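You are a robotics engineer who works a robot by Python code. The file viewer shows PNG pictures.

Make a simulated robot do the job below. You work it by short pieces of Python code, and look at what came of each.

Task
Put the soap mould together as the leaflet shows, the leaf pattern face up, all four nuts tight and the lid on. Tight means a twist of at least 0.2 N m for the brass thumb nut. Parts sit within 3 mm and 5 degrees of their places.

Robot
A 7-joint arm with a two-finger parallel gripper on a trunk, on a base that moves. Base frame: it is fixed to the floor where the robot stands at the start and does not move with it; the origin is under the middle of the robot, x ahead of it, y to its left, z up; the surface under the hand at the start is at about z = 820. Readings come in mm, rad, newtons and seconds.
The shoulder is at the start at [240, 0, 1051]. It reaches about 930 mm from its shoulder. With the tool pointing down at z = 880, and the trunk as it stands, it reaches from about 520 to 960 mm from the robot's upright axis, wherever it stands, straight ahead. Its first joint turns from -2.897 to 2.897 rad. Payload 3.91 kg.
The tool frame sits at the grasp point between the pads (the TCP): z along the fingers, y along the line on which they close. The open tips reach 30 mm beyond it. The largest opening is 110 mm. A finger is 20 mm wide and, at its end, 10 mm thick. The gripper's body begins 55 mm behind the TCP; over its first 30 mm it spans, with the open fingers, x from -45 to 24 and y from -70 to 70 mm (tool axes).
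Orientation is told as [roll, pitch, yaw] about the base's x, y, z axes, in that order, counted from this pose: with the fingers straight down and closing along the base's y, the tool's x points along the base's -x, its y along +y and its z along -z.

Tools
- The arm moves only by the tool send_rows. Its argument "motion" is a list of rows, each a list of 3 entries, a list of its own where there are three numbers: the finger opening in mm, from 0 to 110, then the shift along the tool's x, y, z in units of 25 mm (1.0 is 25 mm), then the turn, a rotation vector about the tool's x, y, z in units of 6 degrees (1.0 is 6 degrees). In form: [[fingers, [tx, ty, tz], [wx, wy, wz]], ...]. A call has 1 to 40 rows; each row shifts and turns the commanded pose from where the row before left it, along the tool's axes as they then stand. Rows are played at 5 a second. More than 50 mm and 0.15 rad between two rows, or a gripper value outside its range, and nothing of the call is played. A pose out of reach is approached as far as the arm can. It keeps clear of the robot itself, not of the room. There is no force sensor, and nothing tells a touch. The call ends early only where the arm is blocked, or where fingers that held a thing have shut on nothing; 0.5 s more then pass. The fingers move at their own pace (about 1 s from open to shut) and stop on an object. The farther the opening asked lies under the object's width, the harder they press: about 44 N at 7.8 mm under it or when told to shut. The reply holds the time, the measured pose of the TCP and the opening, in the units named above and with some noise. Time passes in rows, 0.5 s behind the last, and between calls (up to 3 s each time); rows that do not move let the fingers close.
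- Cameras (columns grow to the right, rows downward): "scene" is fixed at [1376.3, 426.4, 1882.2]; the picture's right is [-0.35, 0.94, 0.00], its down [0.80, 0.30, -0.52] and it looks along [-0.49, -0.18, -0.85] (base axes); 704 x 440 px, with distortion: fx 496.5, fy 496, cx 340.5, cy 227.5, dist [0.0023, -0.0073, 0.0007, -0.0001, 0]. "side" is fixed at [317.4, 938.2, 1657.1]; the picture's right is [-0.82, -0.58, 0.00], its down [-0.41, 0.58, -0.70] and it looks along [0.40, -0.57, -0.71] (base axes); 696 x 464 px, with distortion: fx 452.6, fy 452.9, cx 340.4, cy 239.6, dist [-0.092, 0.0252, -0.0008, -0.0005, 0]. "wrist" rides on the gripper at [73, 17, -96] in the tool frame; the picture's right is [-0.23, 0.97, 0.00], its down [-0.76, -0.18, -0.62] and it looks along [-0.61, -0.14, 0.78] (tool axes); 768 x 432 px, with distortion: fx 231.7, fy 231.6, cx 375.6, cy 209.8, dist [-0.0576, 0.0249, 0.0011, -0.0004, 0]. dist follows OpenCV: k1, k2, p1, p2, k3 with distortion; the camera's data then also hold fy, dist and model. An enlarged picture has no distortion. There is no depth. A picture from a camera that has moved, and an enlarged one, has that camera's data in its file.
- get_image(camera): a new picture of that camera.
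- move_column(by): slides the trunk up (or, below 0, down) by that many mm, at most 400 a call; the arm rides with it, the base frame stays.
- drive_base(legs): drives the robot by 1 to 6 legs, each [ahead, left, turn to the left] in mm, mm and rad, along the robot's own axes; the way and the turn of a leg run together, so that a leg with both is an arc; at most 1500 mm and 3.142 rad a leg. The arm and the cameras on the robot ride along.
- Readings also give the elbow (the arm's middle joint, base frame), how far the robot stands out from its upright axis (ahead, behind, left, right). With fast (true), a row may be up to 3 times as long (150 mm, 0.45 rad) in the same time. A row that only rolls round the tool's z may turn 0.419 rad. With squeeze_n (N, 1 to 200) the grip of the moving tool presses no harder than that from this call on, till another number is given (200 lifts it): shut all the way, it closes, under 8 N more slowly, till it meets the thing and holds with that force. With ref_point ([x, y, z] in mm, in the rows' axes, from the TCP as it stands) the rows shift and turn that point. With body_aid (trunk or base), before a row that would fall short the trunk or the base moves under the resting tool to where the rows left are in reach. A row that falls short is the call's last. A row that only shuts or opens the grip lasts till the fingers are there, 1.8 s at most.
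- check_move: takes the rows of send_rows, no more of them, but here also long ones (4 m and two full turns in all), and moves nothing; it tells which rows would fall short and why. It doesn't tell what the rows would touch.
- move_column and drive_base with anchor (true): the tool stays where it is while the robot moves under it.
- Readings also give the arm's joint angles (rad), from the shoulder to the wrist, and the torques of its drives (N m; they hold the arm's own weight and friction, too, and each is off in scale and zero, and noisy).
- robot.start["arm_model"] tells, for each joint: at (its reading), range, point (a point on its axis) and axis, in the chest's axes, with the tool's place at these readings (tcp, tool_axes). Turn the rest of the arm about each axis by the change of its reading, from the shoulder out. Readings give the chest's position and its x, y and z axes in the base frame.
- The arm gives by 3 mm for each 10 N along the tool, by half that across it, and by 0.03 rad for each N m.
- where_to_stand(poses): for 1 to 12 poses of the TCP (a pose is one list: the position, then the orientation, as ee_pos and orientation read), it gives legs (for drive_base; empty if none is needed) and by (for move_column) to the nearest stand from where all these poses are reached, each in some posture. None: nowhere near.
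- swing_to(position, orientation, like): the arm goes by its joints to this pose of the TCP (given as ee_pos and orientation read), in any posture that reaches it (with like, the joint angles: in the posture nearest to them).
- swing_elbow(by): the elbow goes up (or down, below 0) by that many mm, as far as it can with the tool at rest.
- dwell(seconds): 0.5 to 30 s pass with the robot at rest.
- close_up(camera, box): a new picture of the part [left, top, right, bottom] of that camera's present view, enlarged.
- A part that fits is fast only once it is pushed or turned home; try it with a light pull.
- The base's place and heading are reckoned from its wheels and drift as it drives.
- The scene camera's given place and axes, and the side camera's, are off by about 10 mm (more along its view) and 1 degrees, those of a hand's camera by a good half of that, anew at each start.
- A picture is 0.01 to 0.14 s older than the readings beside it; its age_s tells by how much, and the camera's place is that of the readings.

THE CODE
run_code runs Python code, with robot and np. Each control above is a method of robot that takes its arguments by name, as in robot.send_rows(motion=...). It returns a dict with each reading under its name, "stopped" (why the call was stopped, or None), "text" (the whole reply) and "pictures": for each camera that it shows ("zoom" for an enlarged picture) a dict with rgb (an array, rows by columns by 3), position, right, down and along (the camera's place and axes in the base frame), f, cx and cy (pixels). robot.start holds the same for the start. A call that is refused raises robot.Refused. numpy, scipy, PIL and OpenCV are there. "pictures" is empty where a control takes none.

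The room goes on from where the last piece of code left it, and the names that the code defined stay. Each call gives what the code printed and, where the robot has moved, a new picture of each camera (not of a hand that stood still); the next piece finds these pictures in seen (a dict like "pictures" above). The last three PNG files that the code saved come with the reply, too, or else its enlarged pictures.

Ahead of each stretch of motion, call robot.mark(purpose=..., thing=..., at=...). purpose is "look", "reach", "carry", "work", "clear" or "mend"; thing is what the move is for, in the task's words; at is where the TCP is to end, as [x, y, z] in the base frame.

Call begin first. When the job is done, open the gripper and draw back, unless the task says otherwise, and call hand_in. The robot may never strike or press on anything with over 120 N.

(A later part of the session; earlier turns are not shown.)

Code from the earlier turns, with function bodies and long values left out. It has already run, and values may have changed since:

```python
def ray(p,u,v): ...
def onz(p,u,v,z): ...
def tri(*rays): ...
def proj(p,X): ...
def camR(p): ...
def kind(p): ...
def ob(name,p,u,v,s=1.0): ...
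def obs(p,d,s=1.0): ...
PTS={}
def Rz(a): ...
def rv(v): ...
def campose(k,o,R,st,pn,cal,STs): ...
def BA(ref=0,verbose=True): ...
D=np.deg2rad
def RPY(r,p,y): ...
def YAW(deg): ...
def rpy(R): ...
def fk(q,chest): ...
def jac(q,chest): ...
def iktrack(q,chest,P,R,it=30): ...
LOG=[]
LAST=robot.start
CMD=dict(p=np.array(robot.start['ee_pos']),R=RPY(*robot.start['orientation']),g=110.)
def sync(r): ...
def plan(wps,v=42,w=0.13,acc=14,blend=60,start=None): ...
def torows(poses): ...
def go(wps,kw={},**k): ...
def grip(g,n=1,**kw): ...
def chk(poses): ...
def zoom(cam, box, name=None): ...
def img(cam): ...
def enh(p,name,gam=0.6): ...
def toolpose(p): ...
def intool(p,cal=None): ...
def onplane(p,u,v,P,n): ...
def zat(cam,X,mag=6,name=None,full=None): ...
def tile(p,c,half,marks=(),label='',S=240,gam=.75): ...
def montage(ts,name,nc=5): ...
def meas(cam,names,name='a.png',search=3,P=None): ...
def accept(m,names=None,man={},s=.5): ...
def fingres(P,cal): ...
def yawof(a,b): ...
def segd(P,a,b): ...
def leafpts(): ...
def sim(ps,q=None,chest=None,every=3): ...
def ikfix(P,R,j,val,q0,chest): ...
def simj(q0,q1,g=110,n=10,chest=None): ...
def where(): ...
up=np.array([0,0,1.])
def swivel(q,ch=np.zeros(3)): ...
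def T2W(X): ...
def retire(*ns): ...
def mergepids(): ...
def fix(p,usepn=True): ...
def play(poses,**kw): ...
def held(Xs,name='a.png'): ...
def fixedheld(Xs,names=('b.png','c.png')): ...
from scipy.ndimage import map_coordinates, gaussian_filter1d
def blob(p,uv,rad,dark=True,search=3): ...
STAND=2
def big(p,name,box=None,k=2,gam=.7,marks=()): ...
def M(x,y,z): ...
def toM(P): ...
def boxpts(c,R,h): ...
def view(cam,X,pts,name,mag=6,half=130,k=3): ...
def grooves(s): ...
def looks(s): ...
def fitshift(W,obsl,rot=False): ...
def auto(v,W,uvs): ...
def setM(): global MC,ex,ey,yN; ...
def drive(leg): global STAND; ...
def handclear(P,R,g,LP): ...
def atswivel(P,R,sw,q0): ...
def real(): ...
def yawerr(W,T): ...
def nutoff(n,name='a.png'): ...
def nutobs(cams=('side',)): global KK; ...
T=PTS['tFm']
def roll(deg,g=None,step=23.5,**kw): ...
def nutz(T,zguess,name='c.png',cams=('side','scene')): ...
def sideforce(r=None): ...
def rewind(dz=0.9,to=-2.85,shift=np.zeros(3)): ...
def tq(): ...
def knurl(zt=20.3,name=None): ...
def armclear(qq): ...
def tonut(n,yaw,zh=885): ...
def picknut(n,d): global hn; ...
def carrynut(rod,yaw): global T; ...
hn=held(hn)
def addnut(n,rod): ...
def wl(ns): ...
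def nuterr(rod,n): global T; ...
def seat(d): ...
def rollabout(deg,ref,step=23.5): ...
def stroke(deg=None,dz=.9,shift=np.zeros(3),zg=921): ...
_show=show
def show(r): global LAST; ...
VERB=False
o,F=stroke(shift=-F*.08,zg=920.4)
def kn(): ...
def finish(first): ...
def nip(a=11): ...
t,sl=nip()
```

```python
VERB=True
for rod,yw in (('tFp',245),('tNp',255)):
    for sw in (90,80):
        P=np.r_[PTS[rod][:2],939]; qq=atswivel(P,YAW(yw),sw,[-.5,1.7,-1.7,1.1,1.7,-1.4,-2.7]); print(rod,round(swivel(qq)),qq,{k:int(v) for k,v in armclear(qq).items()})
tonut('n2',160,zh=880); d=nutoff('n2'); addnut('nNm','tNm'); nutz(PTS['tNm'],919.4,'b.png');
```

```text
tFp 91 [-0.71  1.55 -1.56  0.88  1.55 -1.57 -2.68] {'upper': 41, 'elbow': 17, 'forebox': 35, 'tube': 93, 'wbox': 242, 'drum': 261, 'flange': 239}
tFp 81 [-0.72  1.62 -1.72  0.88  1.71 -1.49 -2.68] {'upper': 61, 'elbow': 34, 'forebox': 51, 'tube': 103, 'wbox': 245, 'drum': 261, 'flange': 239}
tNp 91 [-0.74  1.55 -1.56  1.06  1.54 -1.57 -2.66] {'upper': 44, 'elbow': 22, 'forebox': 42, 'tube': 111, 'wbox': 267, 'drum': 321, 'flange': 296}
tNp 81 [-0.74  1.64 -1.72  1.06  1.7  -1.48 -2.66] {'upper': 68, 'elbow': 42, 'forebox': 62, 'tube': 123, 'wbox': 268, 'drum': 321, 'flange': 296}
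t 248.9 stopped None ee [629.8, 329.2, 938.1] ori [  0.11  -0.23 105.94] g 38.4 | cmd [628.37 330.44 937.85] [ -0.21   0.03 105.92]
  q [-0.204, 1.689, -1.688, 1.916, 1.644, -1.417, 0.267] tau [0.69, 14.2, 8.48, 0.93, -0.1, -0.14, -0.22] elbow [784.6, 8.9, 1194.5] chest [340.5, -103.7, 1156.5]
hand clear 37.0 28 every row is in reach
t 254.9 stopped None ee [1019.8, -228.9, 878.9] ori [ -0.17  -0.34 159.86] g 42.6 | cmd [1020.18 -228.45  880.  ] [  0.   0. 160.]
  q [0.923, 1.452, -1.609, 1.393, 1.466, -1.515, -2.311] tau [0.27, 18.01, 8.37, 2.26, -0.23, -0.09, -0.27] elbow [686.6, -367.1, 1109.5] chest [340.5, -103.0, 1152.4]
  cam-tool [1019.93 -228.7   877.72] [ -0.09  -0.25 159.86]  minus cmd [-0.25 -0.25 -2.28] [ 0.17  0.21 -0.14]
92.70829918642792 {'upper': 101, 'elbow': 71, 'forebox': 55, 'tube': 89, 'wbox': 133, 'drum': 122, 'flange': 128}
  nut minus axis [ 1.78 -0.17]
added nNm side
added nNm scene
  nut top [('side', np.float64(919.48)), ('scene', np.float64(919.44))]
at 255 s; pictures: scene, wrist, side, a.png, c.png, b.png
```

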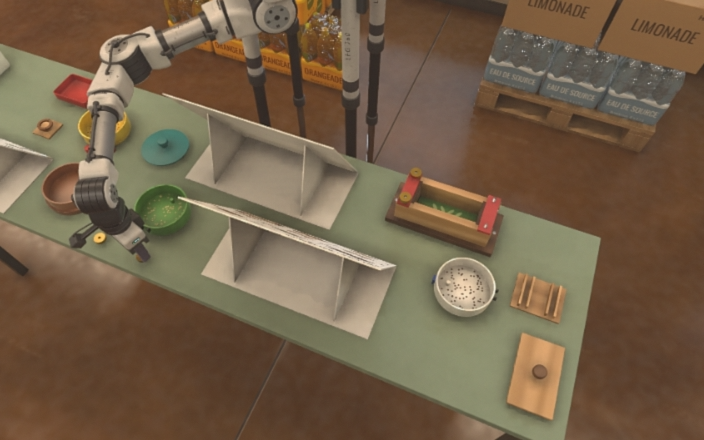

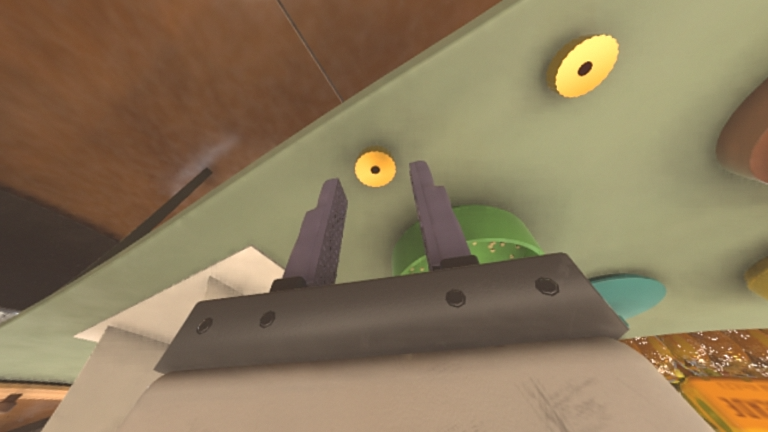

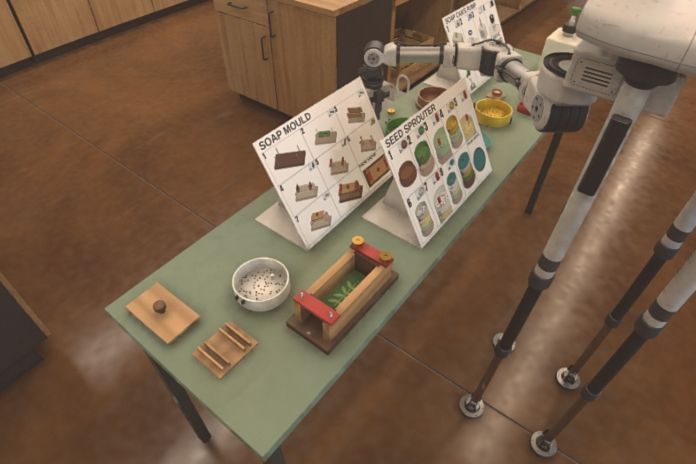

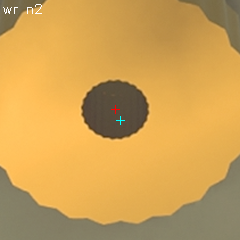

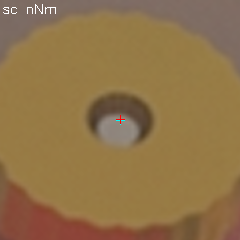

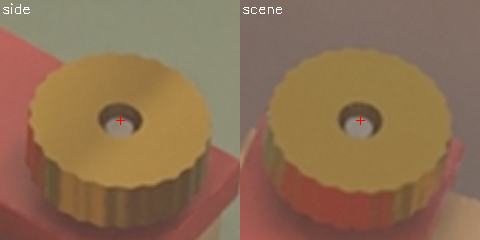

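```python
picknut('n2',d*.7); carrynut('tFp',248)
hn=held(hn); mw=meas('wrist',['tFp','tNp','sp','nFm','nNm'],'b.png',search=1.3)
```

```text
t 255.9 stopped None ee [1019.8, -230.7, 852.1] ori [ -0.17  -0.34 159.97] g 42.6 | cmd [1021.24 -228.55  854.49] [  0.   0. 160.]
  q [0.918, 1.414, -1.628, 1.374, 1.435, -1.485, -2.32] tau [0.38, 17.73, 8.08, 2.57, -0.22, -0.09, -0.25] elbow [685.3, -362.3, 1092.3] chest [340.5, -103.0, 1152.4]
  cam-tool [1020.05 -229.59  853.56] [ -0.19  -0.26 159.89]  minus cmd [-1.19 -1.03 -0.93] [ 0.27  0.18 -0.11]
  nut minus axis [1.07 1.07]
t 257.7 stopped None ee [1019.8, -230.7, 852.1] ori [  0.    -0.29 159.86] g 25.6 | cmd [1021.24 -228.55  854.49] [  0.   0. 160.]
  q [0.918, 1.415, -1.63, 1.377, 1.431, -1.485, -2.316] tau [0.4, 17.78, 8.22, 2.39, -0.13, -0.18, -0.27] elbow [685.6, -364.1, 1094.2] chest [340.5, -103.0, 1152.4]
  cam-tool [1019.8  -229.59  852.16] [  0.06  -0.09 160.  ]  minus cmd [-1.44 -1.04 -2.33] [-0.03  0.1   0.  ]
h0 [ 1.35  0.19 18.53]
hand clear 50.0 31 every row is in reach
t 264.3 stopped None ee [716.4, 518.6, 990.5] ori [  -0.06   -0.29 -112.13] g 25.6 | cmd [716.01 519.05 990.  ] [   0.    0. -112.]
  q [-0.709, 1.66, -1.621, 0.878, 1.672, -1.592, -2.735] tau [0.88, 21.33, 6.63, 0.77, -0.23, -0.14, -0.25] elbow [689.3, 158.8, 1185.5] chest [341.3, -103.0, 1155.6]
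  cam-tool [713.13 519.74 990.23] [   0.06   -0.14 -112.06]  minus cmd [-2.88  0.69  0.23] [-0.15  0.   -0.06]
85.22514383708412 {'upper': 69, 'elbow': 48, 'forebox': 65, 'tube': 117, 'wbox': 257, 'drum': 279, 'flange': 256}
h0 [ 1.4   0.18 18.53]
at 264 s; pictures: scene, wrist, side, a.png, b.png
```

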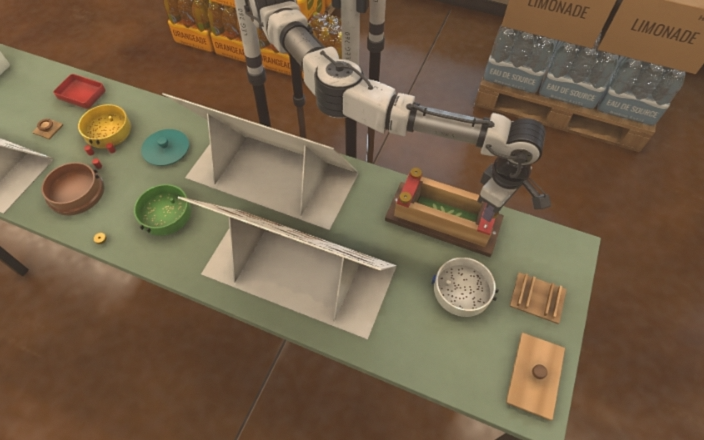

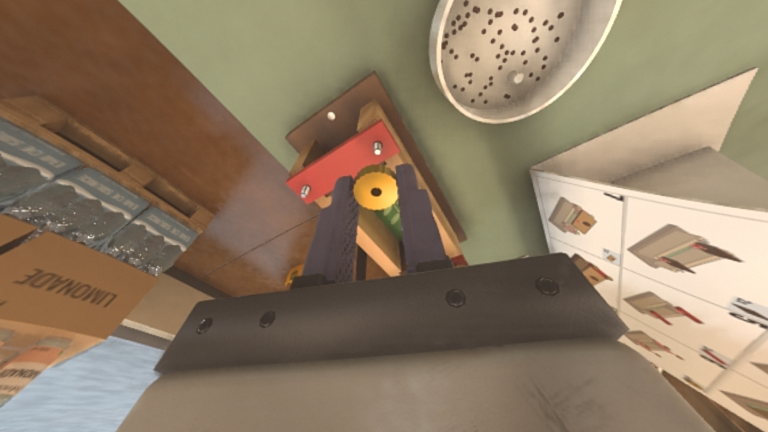

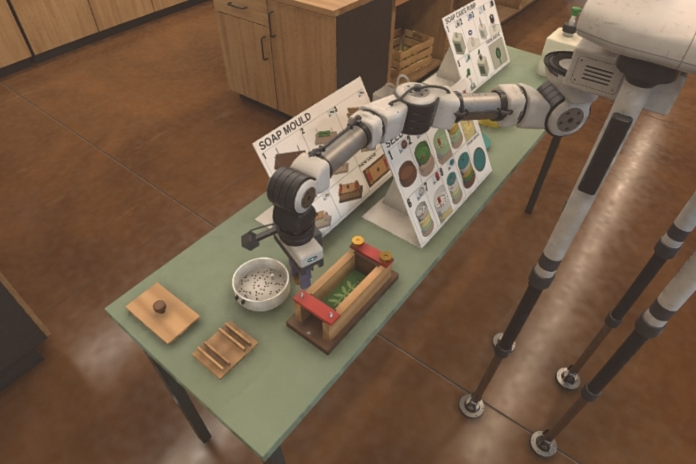

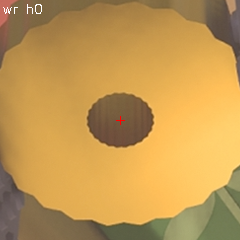

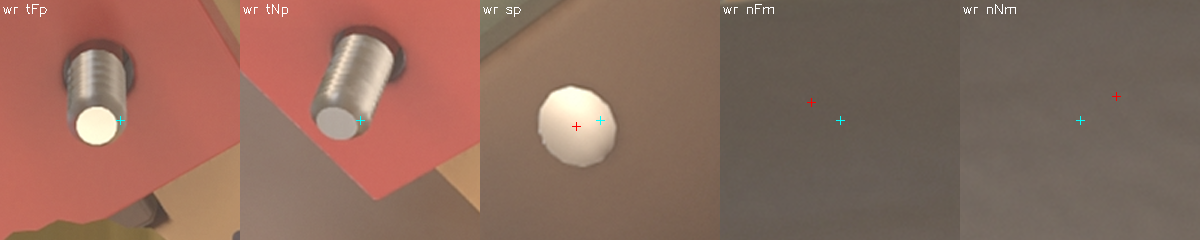

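```python
accept(mw,['sp'],dict(tFp=(96.5,125.5),tNp=(336.5,123.5)))
PNS=np.array([1.2,1.2,1.,2,2,2.])
BA(ref=STAND,verbose=False); setM(); p,R=real()
def rim(c,r=13.9,n=24): return np.array([c+r*np.array([np.cos(t),np.sin(t),0]) for t in np.linspace(0,2*np.pi,n,endpoint=False)])
def rimr(f,c,mask,r0=12.8,r1=14.9):
    I=f['rgb'].astype(np.float32); th=np.deg2rad(np.arange(0,360,.5)); rr=np.arange(r0,r1,.02)
    X=c+np.stack([np.outer(np.cos(th),rr),np.outer(np.sin(th),rr),np.zeros((720,len(rr)))],-1); U=proj(f,X.reshape(-1,3))
    S=np.stack([map_coordinates(I[...,j],[U[:,1],U[:,0]],order=3) for j in range(3)],-1).reshape(720,len(rr),3)
    g=np.linalg.norm(gaussian_filter1d(S,3,axis=1,order=1),axis=2)**4; r=(g*rr).sum(1)/g.sum(1)
    return ((r+np.roll(r,360))/2)[mask(th)].mean()
for c in ('side','scene'):
    for n_ in ('nNm','nFm'): print(c,n_,rimr(fix(zat(c,PTS[n_])),PTS[n_],lambda t:t>-1))
z=zat('wrist',T2W(hn)[0],mag=5); rw=rimr(intool(z),hn[0],lambda t:np.abs(np.cos(t))>.87); print('in hand',rw)
c=p+R@hn[0]; view('side',c,np.vstack([rim(c),c]),'a.png',half=60,k=5); view('scene',c,np.vstack([rim(c),c]),'b.png',half=60,k=5);
```

```text
real [714.97 518.97 990.23] [   0.1    -0.14 -112.03]
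side nNm 13.54433296922915
side nFm 13.582127390999977
scene nNm 13.583089066941316
scene nFm 13.588867493528733
in hand 13.40167513283559
at 264 s; pictures: a.png, b.png
```

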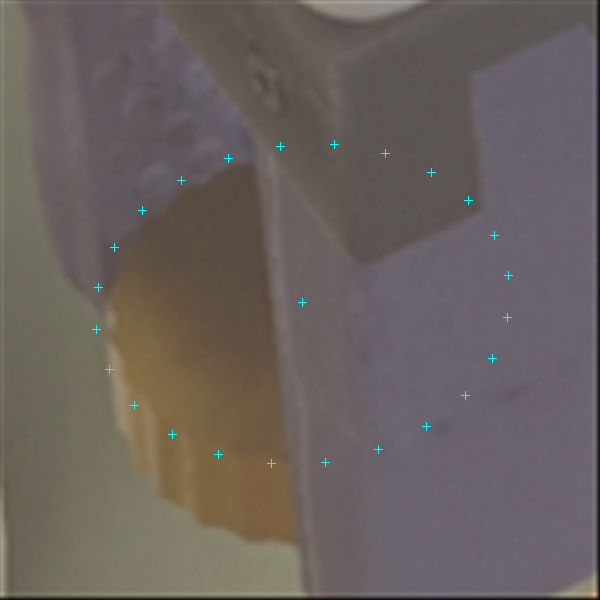

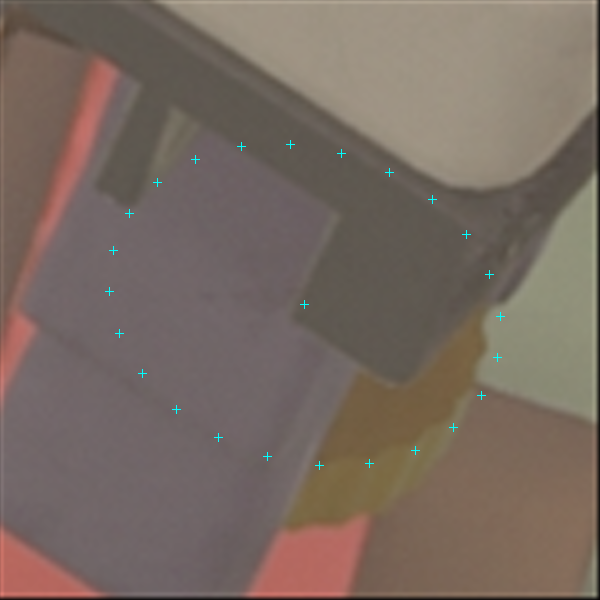

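```python
def fixhn():
    global hn
    for _ in range(2):
        z=zat('wrist',T2W(hn)[0],mag=5); f=intool(z); rw=rimr(f,hn[0],lambda t:np.abs(np.cos(t))>.87); hn=np.array([f['position']+(hn[0]-f['position'])*13.575/rw])
    print('  in hand',hn[0])
fixhn()
def nuterr2(rod):
    global T
    BA(ref=STAND,verbose=False); setM(); p,R=real(); T=PTS[rod].copy(); c=p+R@hn[0]; d=T-(c+R[:,2]*14); print('  to tip',d); return d,R,c
d,R,c=nuterr2('tFp'); tilt=np.cross(R[:,2],-up)
go([(CMD['p']+d+up*3.5,rv(tilt*.7)@CMD['R'],0)],v=18,acc=9); where(); print(swivel(LAST['joint angles']),{k:int(v) for k,v in armclear(LAST['joint angles']).items()})
mw=meas('wrist',['tNp','sp'],'a.png')
c=T+up*17.5; v1=view('side',c,np.vstack([rim(c,13.6),c]),'b.png',half=60,k=5); v2=view('scene',c,np.vstack([rim(c,13.6),c]),'c.png',half=60,k=5);
```

```text
in hand [ 0.4  -0.06 19.99]
  real [714.97 518.97 990.23] [   0.1    -0.14 -112.03]
  to tip [  1.07  -0.1  -38.8 ]
t 265.6 stopped None ee [717.3, 518.6, 955.2] ori [  -0.29    0.23 -112.13] g 25.6 | cmd [717.07 518.95 954.7 ] [  -0.07    0.1  -112.  ]
  q [-0.702, 1.621, -1.662, 0.89, 1.67, -1.527, -2.733] tau [0.85, 21.29, 6.7, 0.32, -0.19, -0.21, -0.3] elbow [691.5, 157.1, 1170.3] chest [341.3, -103.1, 1155.2]
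  cam-tool [716.76 519.37 954.37] [  -0.26    0.3  -112.12]  minus cmd [-0.31  0.41 -0.33] [ 0.25  0.1  -0.12]
84.04848491404096 {'upper': 57, 'elbow': 32, 'forebox': 49, 'tube': 101, 'wbox': 245, 'drum': 261, 'flange': 239}
at 266 s; pictures: scene, wrist, side, a.png, b.png, c.png
```

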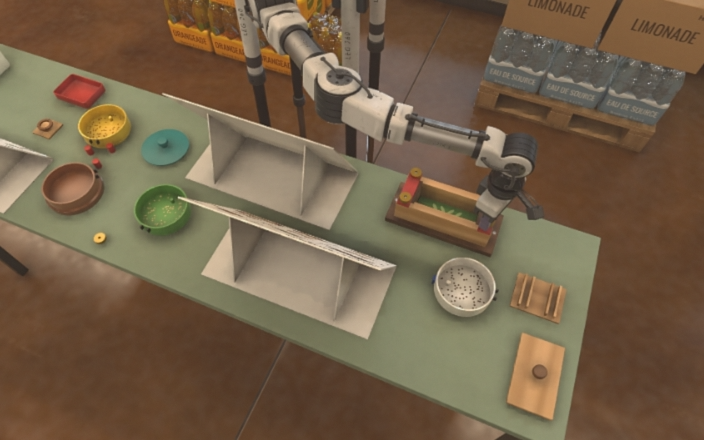

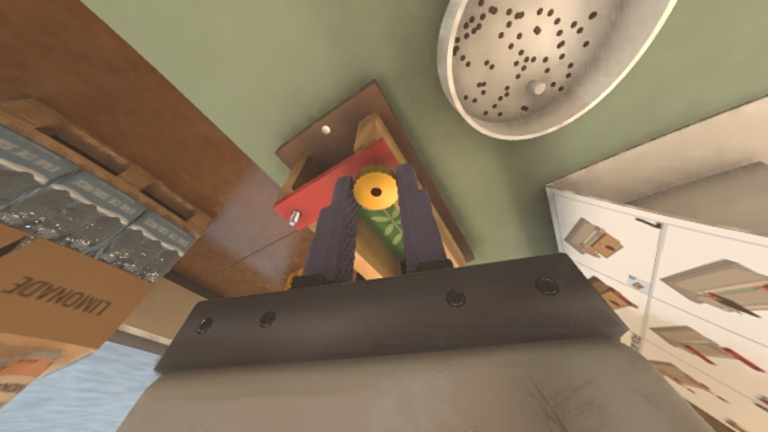

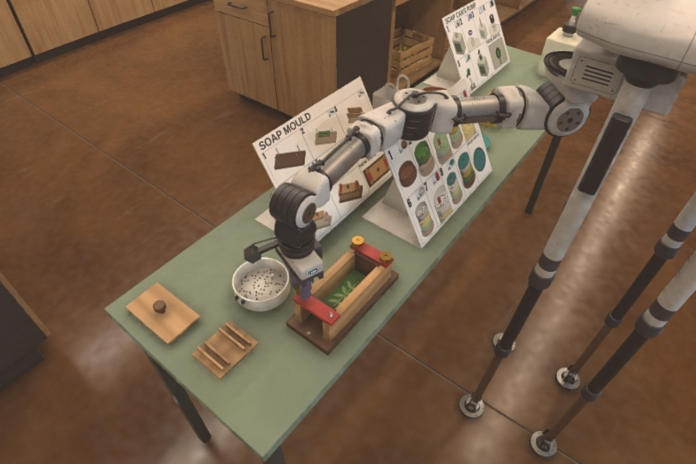

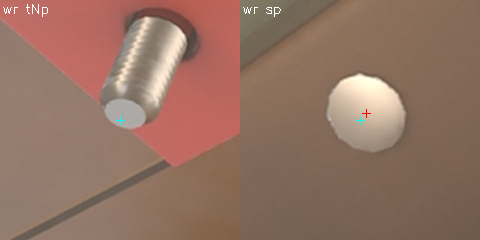

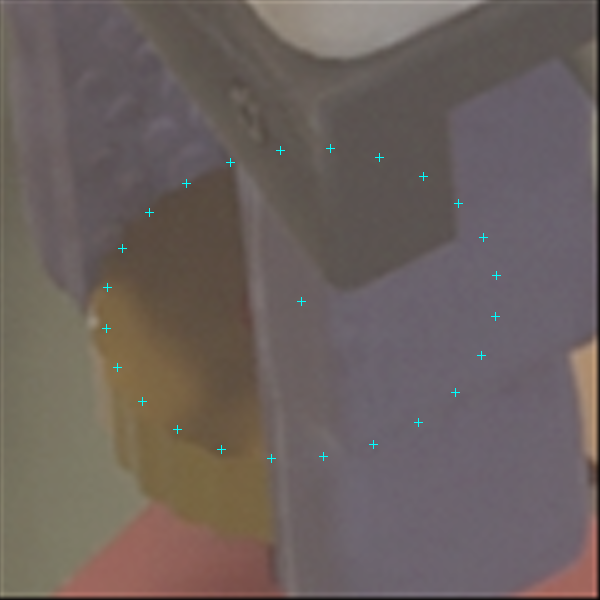

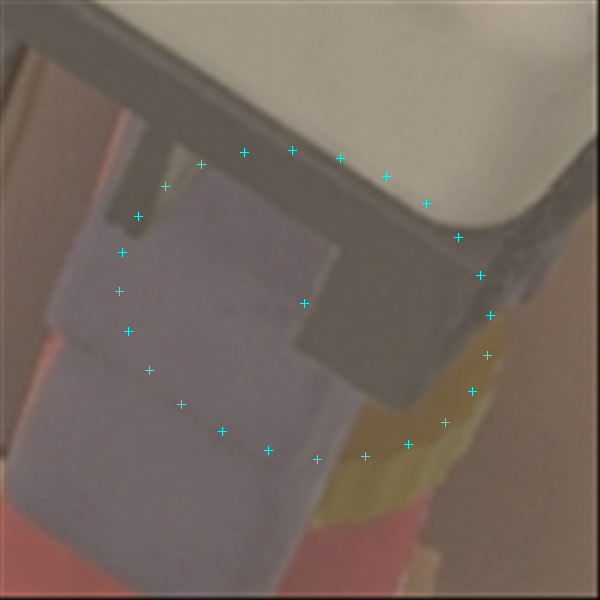

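```python
accept(mw,['sp'],dict(tNp=(125,113.5)))
d,R,c=nuterr2('tFp'); d[:2]=(d[:2]+[-.4,-1.15])/2; assert np.abs(d[:2]).max()<1.6
seat(d); z=(toolpose(img('wrist'))[0][2]+LAST['ee_pos'][2])/2; h0=hn.copy(); hn=held(hn); fixhn(); print('nut top',z-hn[0][2])
assert z-hn[0][2]<925.2
robot.mark(purpose="work",thing="brass thumb nut",at=[float(T[0]),float(T[1]),939.])
rollabout(320,[hn[0][0],hn[0][1],0]); nutz(T,922.5); F=sideforce(); print({k:int(v) for k,v in armclear(LAST['joint angles']).items()}); held(hn);
```

```text
real [716.11 519.24 954.63] [  -0.28    0.28 -112.12]
  to tip [ 0.16 -0.67 -3.24]
t 267.3 stopped None ee [718.2, 519.2, 943.8] ori [  -0.4     0.17 -112.01] g 25.6 | cmd [716.97 518.18 941.96] [  -0.07    0.1  -112.  ]
  q [-0.695, 1.604, -1.662, 0.899, 1.658, -1.513, -2.73] tau [1.6, 21.0, 5.8, -0.02, -0.6, -0.46, -0.29] elbow [691.3, 157.0, 1164.3] chest [341.2, -103.1, 1155.2]
  cam-tool [716.44 517.42 942.24] [  -0.42    0.29 -112.08]  minus cmd [-0.53 -0.75  0.27] [ 0.31  0.25 -0.08]
  nut top []
  hand pushes [ 1.86 -1.18]
h0 [ 0.6  -0.11 19.99]
h0 [ 0.6  -0.11 19.99]
  in hand [ 0.47 -0.13 20.17]
nut top 922.8467426612877
t 270.4 stopped None ee [718.0, 518.3, 942.6] ori [  0.11   0.23 -72.02] g 25.5 | cmd [717.3  518.26 941.96] [  0.01   0.12 -72.  ]
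  q [-0.71, 1.689, -1.847, 0.904, 1.836, -1.424, 2.843] tau [2.3, 20.66, 5.41, -1.28, -0.53, -0.67, -0.21] elbow [687.7, 158.4, 1190.8] chest [341.3, -102.9, 1155.3]
  nut top [('side', np.float64(922.56))]
  hand pushes [ 1.78 -2.21]
{'upper': 78, 'elbow': 55, 'forebox': 64, 'tube': 109, 'wbox': 242, 'drum': 254, 'flange': 233}
h0 [ 0.48 -0.11 20.17]
at 270 s; pictures: scene, wrist, side, c.png, a.png
```

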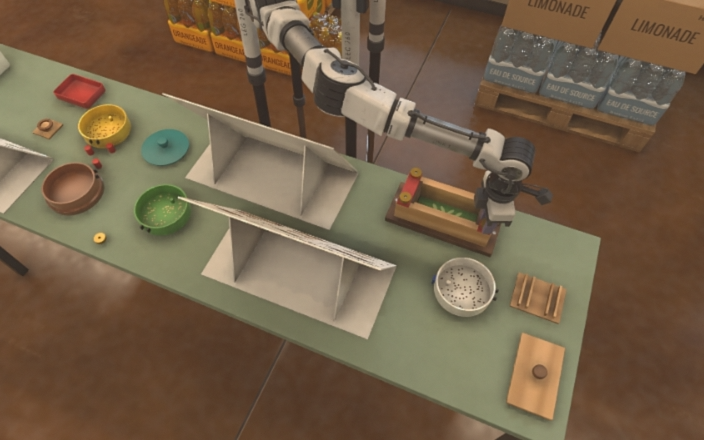

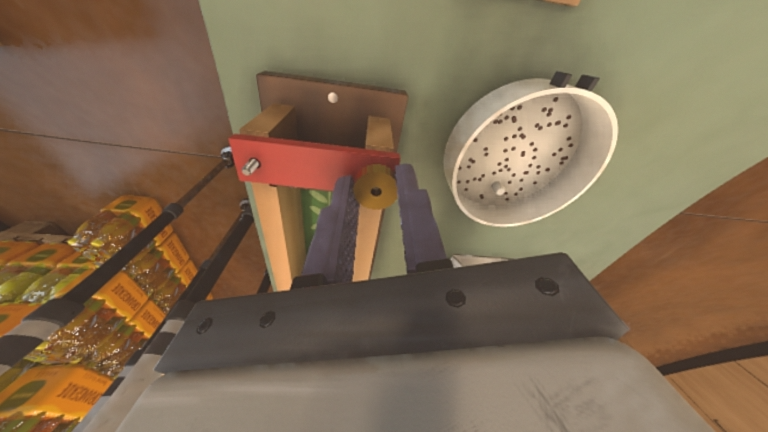

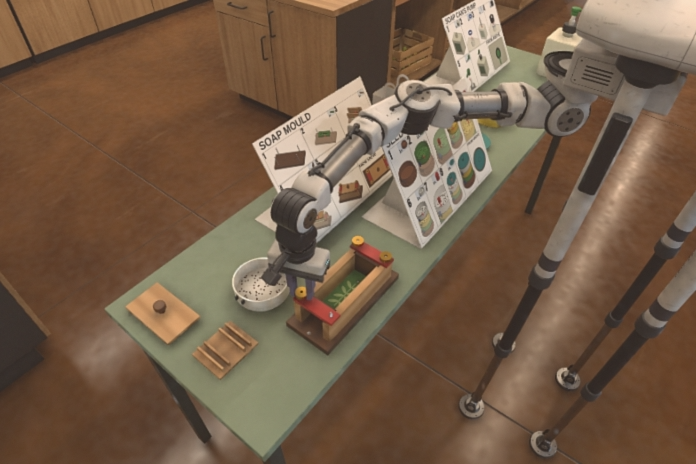

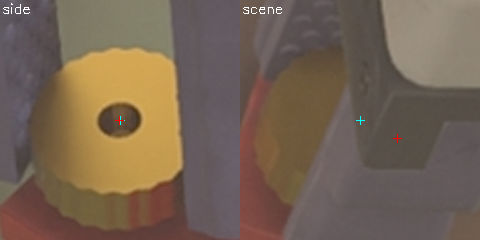

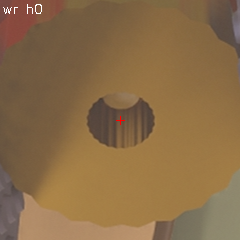

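```python
VERB=False
o,F=stroke(shift=CMD['R']@[.47,-.1,0]-F*.2,dz=1.1,zg=921.7)
o,F=stroke(shift=-F*.08,zg=920.8)
o,F=stroke(shift=-F*.08,zg=919.9)
rewind(.3,to=-2.81,shift=-F*.08); grip(0); ok=finish(178); nutz(T,919.4); sideforce(); _show(LAST);
```

```text
arm clear 17
  nut top [('side', np.float64(921.6))]
  hand pushes [ 0.44 -1.98]
  torque 0.03
  arm clear 17
  nut top [('side', np.float64(920.68))]
  hand pushes [ 0.21 -0.36]
  torque 0.03
  arm clear 18
  nut top [('side', np.float64(919.75))]
  hand pushes [0.25 0.2 ]
  torque 0.03
turned 178 torque 0.14 slip mod 15 7.8 (8.85, 0.103)
  nut top []
  hand pushes [-0.75  0.07]
t 304.8 stopped None ee [717.2, 519.6, 938.7] ori [ 0.06 -0.11 74.77] g 25.5 | cmd [716.63 519.29 938.77] [ 0.06 -0.11 74.64]
  q [-0.702, 1.571, -1.646, 0.89, 1.62, -1.51, 0.291] tau [0.79, 23.35, 8.16, 0.98, 0.12, -0.1, -0.13] elbow [691.0, 160.8, 1164.7] chest [340.4, -101.6, 1165.6]
at 305 s; pictures: scene, wrist, side, a.png, c.png
```

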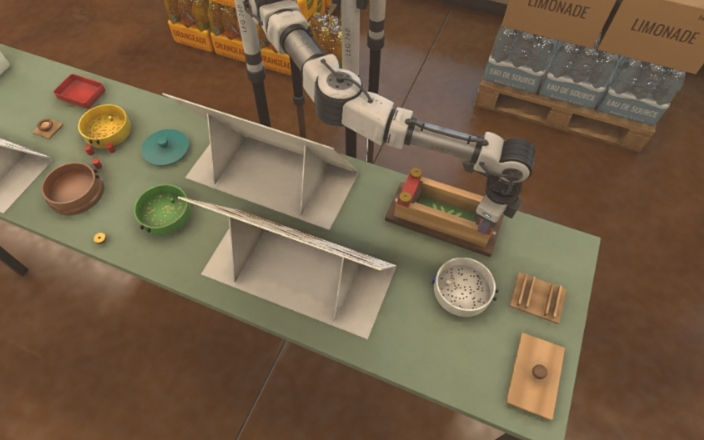

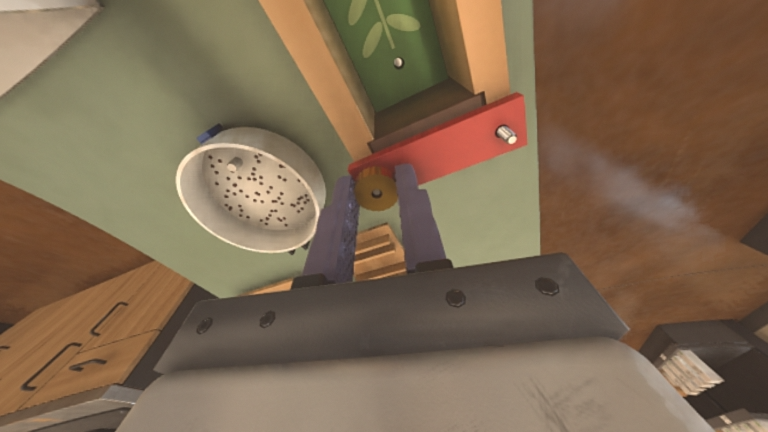

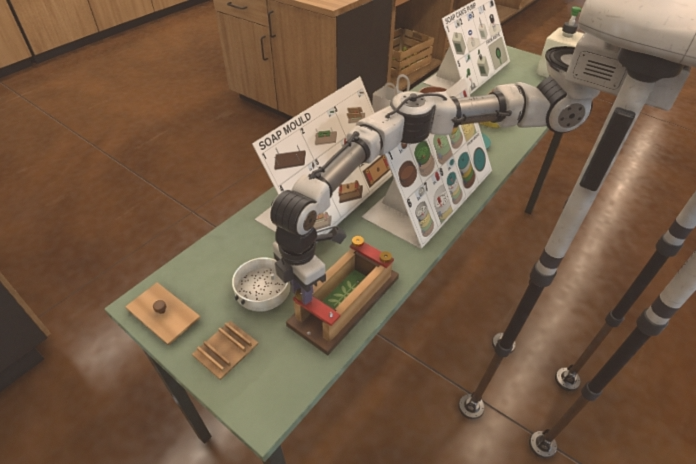

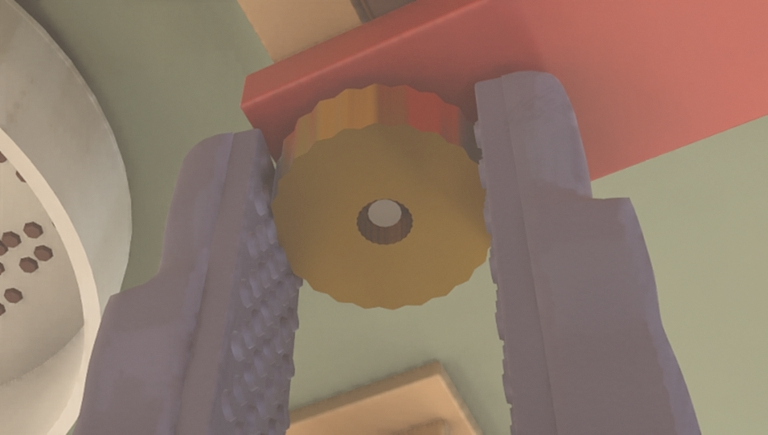

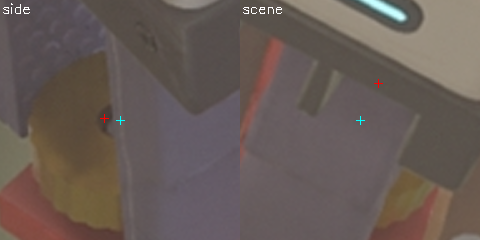

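```python
for i in range(3):
    t,sl=nip(9)
    if t>.3: break
_show(LAST);
```

```text
nip 9 torque 0.16 slip 5.3
nip 9 torque 0.22 slip 8.4
nip 9 torque 0.01 slip 9.3
t 307.1 stopped None ee [718.0, 519.6, 940.3] ori [ 0.17  0.06 47.67] g 25.3 | cmd [716.63 519.29 938.77] [ 0.1  -0.07 47.64]
  q [-0.705, 1.574, -1.649, 0.885, 1.625, -1.511, 0.761] tau [0.58, 22.05, 7.31, 0.39, -0.23, -0.24, -0.26] elbow [691.0, 159.0, 1164.5] chest [340.6, -103.0, 1165.0]
at 307 s; pictures: scene, wrist, side, a.png
```

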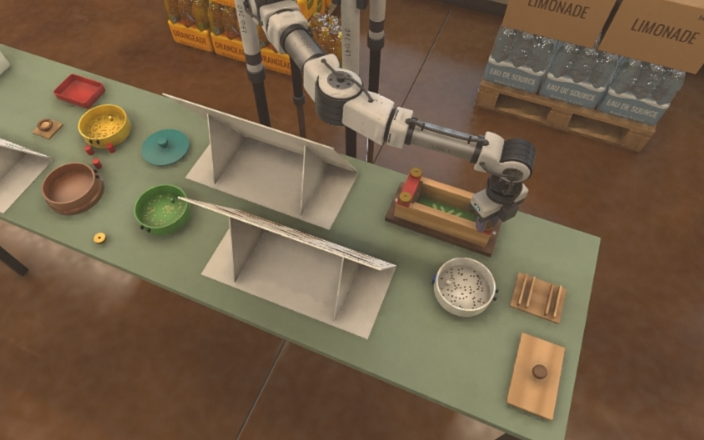

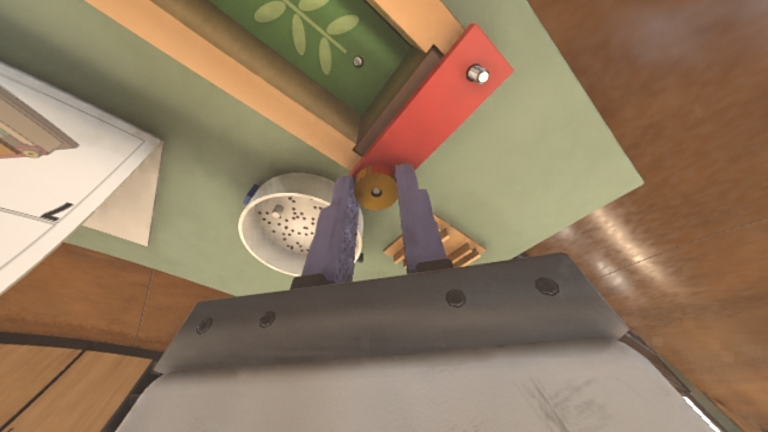

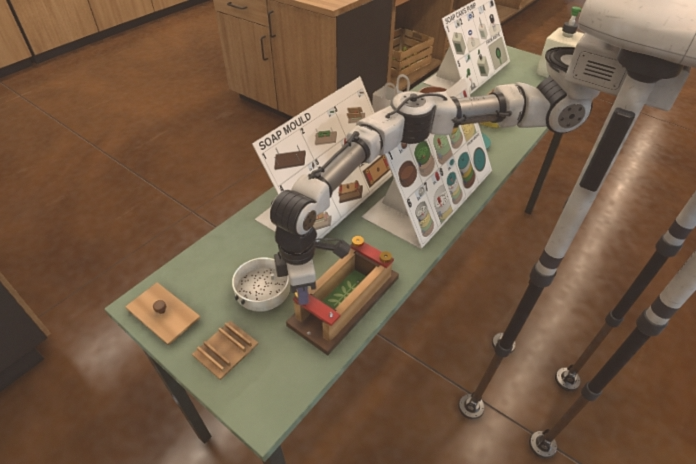

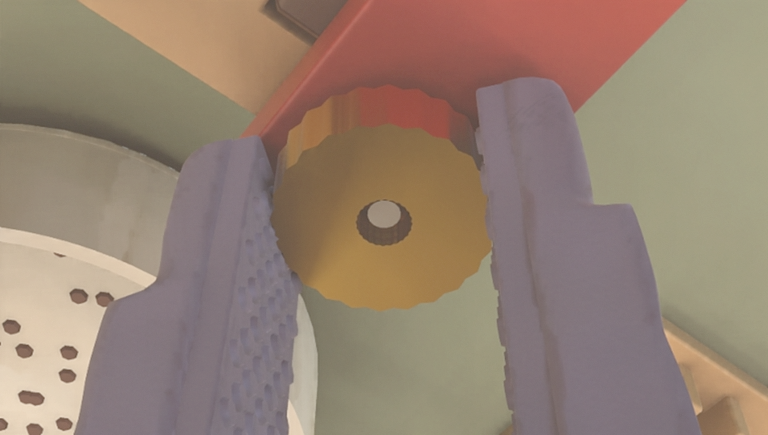

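```python
grip(0,squeeze_n=200)
for i in range(3):
    t,sl=nip(5)
    if t>.3: break
_show(LAST);
```

```text
nip 5 torque 0.35 slip 4.0
t 308.2 stopped None ee [718.1, 519.7, 940.4] ori [ 0.11  0.06 43.37] g 25.3 | cmd [716.63 519.29 938.77] [ 0.11 -0.06 42.64]
  q [-0.705, 1.573, -1.644, 0.883, 1.621, -1.515, 0.836] tau [0.48, 22.17, 7.42, 0.21, -0.07, -0.15, 0.08] elbow [691.9, 161.3, 1161.5] chest [340.7, -103.0, 1165.0]
at 308 s; pictures: scene, wrist, side, a.png
```

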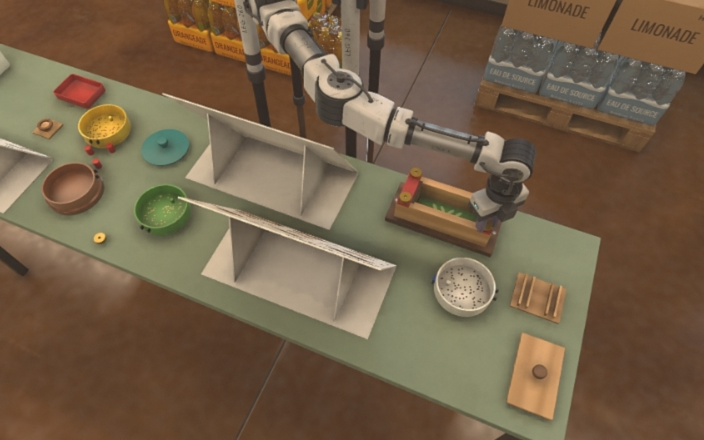

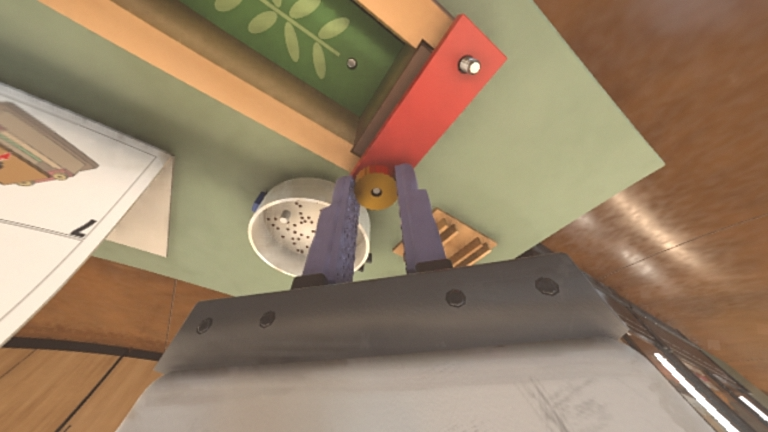

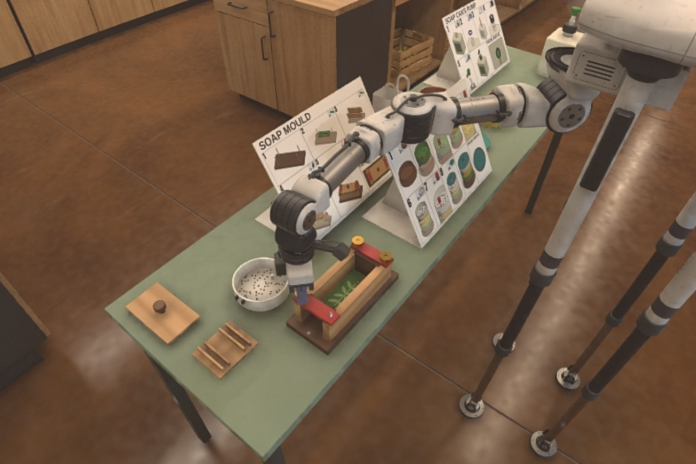

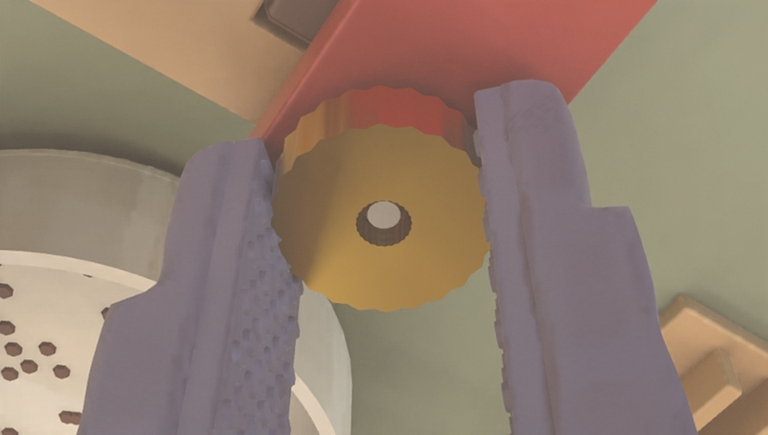

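```python
VERB=True
tonut('n3',145,zh=880); ch=np.array(LAST['chest position']); d=nutoff('n3'); addnut('nFp','tFp'); nutz(PTS['tFp'],919.4,'b.png')
mc=meas('side',['L2tm','L2tp','L2bp','L1tm','L1tp'],'c.png')
```

```text
t 309.5 stopped None ee [718.1, 519.7, 940.4] ori [ 0.06  0.06 42.4 ] g 38.1 | cmd [716.63 519.29 938.77] [ 0.11 -0.06 42.64]
  q [-0.707, 1.573, -1.644, 0.881, 1.621, -1.515, 0.853] tau [0.26, 20.94, 6.14, 0.75, -0.17, -0.09, -0.29] elbow [690.3, 158.6, 1160.8] chest [340.5, -103.2, 1165.0]
hand clear 40.0 32 every row is in reach
t 316.4 stopped None ee [1005.0, -356.3, 878.7] ori [  0.06  -0.46 144.56] g 45.2 | cmd [1010.86 -353.46  880.  ] [  0.   0. 145.]
  q [1.058, 1.424, -1.578, 1.25, 1.44, -1.522, -2.321] tau [0.82, 19.15, 7.88, 2.67, -0.14, -0.13, -0.23] elbow [647.6, -397.8, 1106.5] chest [341.7, -104.0, 1158.8]
  cam-tool [1005.89 -355.36  877.52] [ -0.16  -0.39 144.45]  minus cmd [-4.97 -1.9  -2.48] [ 0.36  0.22 -0.55]
94.61134654608219 {'upper': 132, 'elbow': 107, 'forebox': 100, 'tube': 131, 'wbox': 199, 'drum': 242, 'flange': 250}
  nut minus axis [6.31 2.22]
added nFp side
added nFp scene
  nut top [('side', np.float64(919.42)), ('scene', np.float64(919.2))]
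at 316 s; pictures: scene, wrist, side, a.png, b.png, c.png
```

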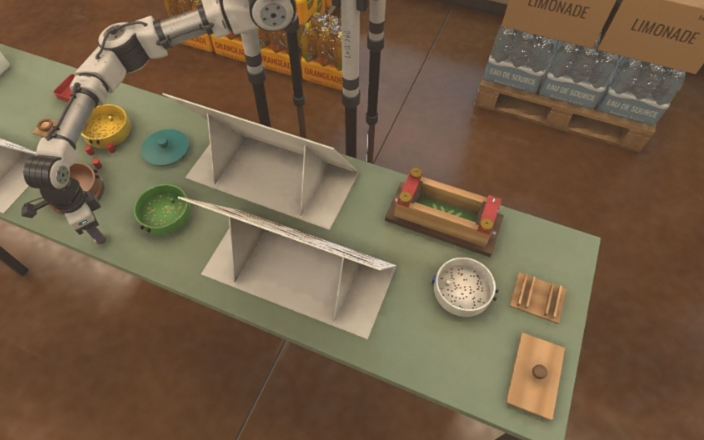

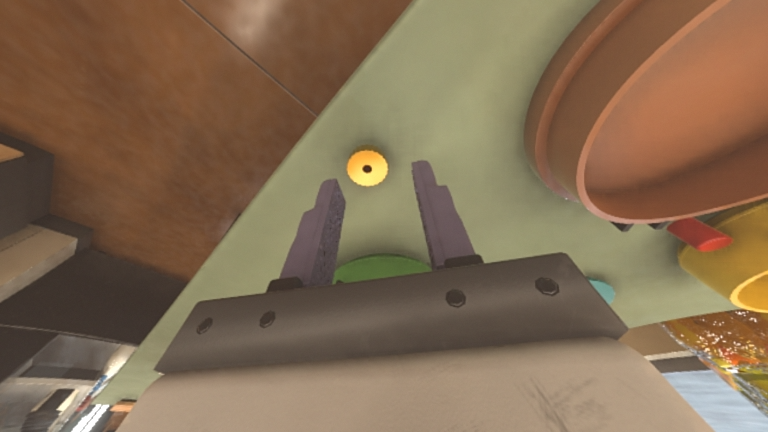

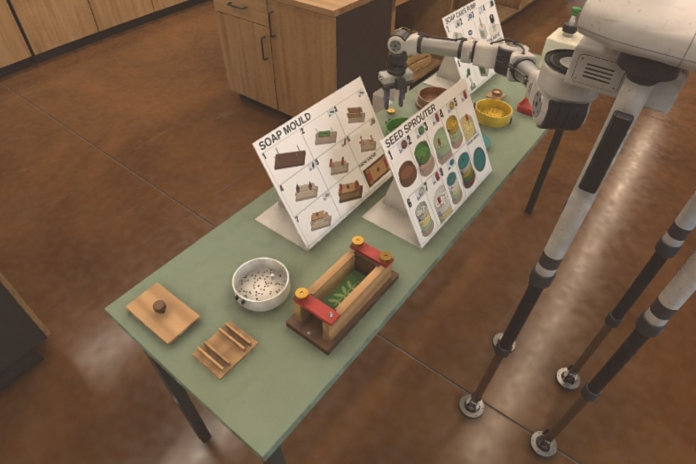

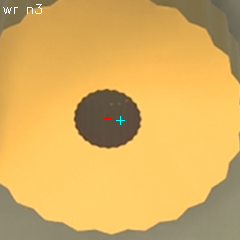

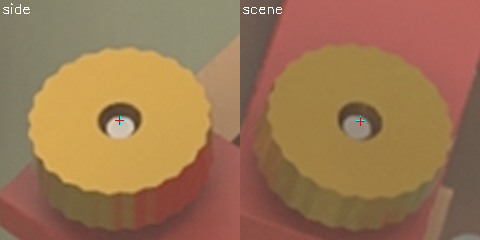

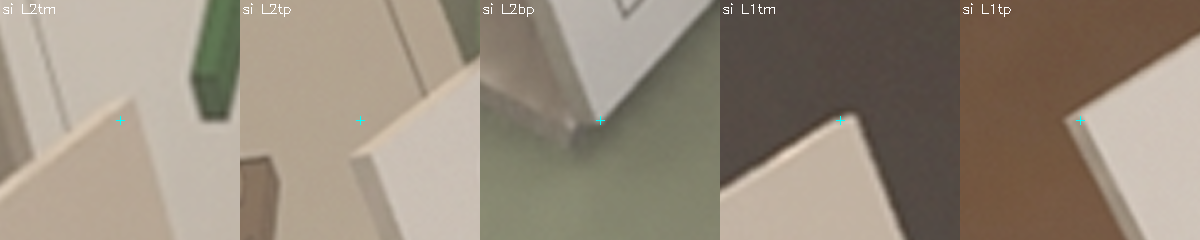

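```python
CMD['R']=Rz(D(-.35))@CMD['R']; CMD['p']=CMD['p']+[-5.3,-1.8,0]
z=(toolpose(img('wrist'))[0][2]+LAST['ee_pos'][2])/2; p0=CMD['p'].copy(); R=rv(D(np.array([-.2,-.15,0])))@CMD['R']; H=z-852.8
play([(p0+d*.6-up*4,R,44),(p0+d*.95-up*12,R,44),(p0+d*.95-up*20,R,44),(p0+d*.95-up*H,R,44)]); where(); nutoff('n3')
grip(0,squeeze_n=200); p,R=where(); assert 24<LAST['gripper_width']<29
hn=held([(0,0,(p[2]+LAST['ee_pos'][2])/2-833.6)]); fixhn()
carrynut('tNp',258)
hn=held(hn); fixhn(); mw=meas('wrist',['tNp','sp','nFp'],'b.png',search=1.6)
```

```text
t 317.6 stopped None ee [1015.0, -354.3, 853.6] ori [  0.23  -0.06 145.07] g 45.2 | cmd [1011.56 -353.15  854.69] [  0.08   0.24 144.65]
  q [1.028, 1.391, -1.592, 1.203, 1.407, -1.489, -2.34] tau [0.82, 18.7, 7.53, 2.88, -0.22, -0.08, -0.23] elbow [655.1, -383.1, 1096.9] chest [341.8, -104.0, 1158.8]
  cam-tool [1012.64 -351.83  853.47] [  0.33   0.08 144.97]  minus cmd [ 1.08  1.32 -1.22] [-0.12  0.28  0.31]
  nut minus axis [-1.76 -0.14]
t 318.6 stopped None ee [1015.0, -354.3, 853.4] ori [  0.23   0.06 145.07] g 25.6 | cmd [1011.56 -353.15  854.69] [  0.08   0.24 144.65]
  q [1.028, 1.391, -1.593, 1.204, 1.405, -1.489, -2.34] tau [0.36, 19.01, 7.69, 2.71, -0.14, -0.21, -0.26] elbow [655.2, -384.6, 1093.6] chest [341.8, -104.0, 1158.8]
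  cam-tool [1012.58 -351.92  853.25] [  0.32   0.1  144.96]  minus cmd [ 1.02  1.22 -1.44] [-0.12  0.26  0.31]
h0 [-1.48 -0.04 19.73]
  in hand [-1.54 -0.05 19.82]
hand clear 37.0 34 every row is in reach
t 325.9 stopped None ee [639.1, 521.8, 990.0] ori [   0.     -0.17 -102.16] g 25.6 | cmd [637.98 523.43 990.  ] [   0.    0. -102.]
  q [-0.731, 1.691, -1.663, 1.056, 1.723, -1.552, -2.716] tau [0.48, 20.24, 7.17, 0.12, -0.22, -0.07, -0.23] elbow [682.0, 160.4, 1194.6] chest [340.8, -103.8, 1158.7]
  cam-tool [638.87 520.99 990.37] [  -0.03   -0.07 -102.15]  minus cmd [ 0.89 -2.44  0.37] [-0.06  0.04 -0.15]
81.97664329928476 {'upper': 85, 'elbow': 65, 'forebox': 81, 'tube': 139, 'wbox': 277, 'drum': 339, 'flange': 314}
h0 [-1.5  -0.03 19.82]
  in hand [-1.41 -0.01 19.7 ]
at 326 s; pictures: scene, wrist, side, a.png, b.png
```

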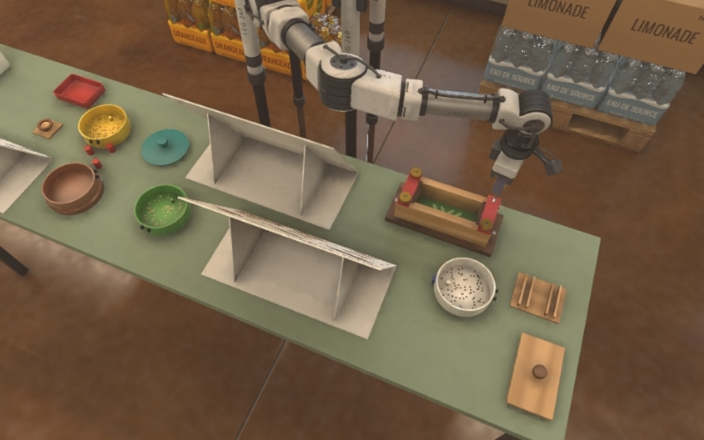

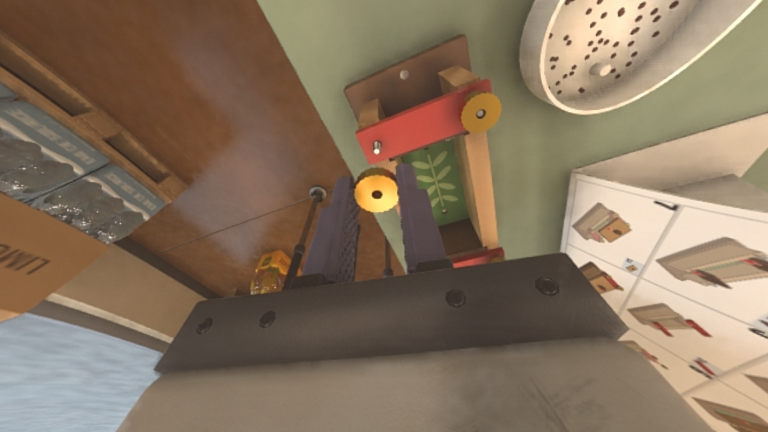

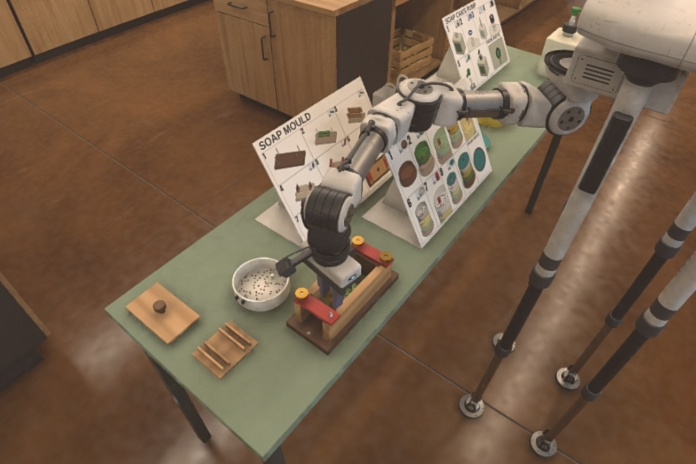

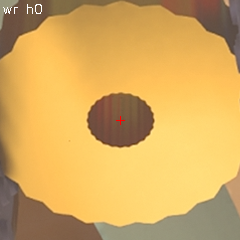

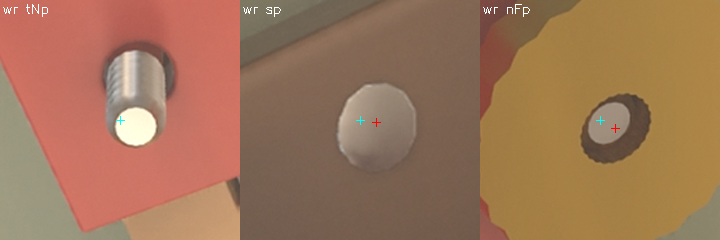

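```python
accept(mw,['sp','nFp'],dict(tNp=(136,126.5)))
d,R,c=nuterr2('tNp'); tilt=np.cross(R[:,2],-up)
go([(CMD['p']+d+up*3.5,rv(tilt*.5)@CMD['R'],0)],v=18,acc=9); where(); print(swivel(LAST['joint angles']),{k:int(v) for k,v in armclear(LAST['joint angles']).items()})
wl(['sp','nFp']); d,R,c=nuterr2('tNp')
c=np.r_[T[:2],c[2]]; v1=view('side',c,np.vstack([rim(c,13.6),c]),'b.png',half=60,k=5); v2=view('scene',c,np.vstack([rim(c,13.6),c]),'c.png',half=60,k=5);
```

```text
real [638.01 521.95 990.04] [  -0.1    -0.15 -102.12]
  to tip [  1.03   2.79 -38.89]
t 327.2 stopped None ee [641.2, 527.0, 953.8] ori [   0.     -0.17 -102.16] g 25.6 | cmd [639.01 526.22 954.61] [   0.05    0.07 -102.  ]
  q [-0.745, 1.634, -1.676, 1.028, 1.681, -1.515, -2.726] tau [0.7, 20.19, 7.27, 0.68, -0.22, -0.05, -0.22] elbow [679.2, 167.0, 1176.7] chest [340.8, -103.7, 1158.6]
  cam-tool [639.8  527.33 954.32] [  -0.04   -0.03 -102.12]  minus cmd [ 0.79  1.11 -0.29] [-0.09  0.11 -0.12]
82.9757656965007 {'upper': 70, 'elbow': 45, 'forebox': 66, 'tube': 126, 'wbox': 271, 'drum': 323, 'flange': 299}
  real [640.11 526.25 954.17] [  -0.16   -0.22 -102.01]
  to tip [-1.08 -1.34 -3.05]
at 327 s; pictures: scene, wrist, side, a.png, b.png, c.png
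```

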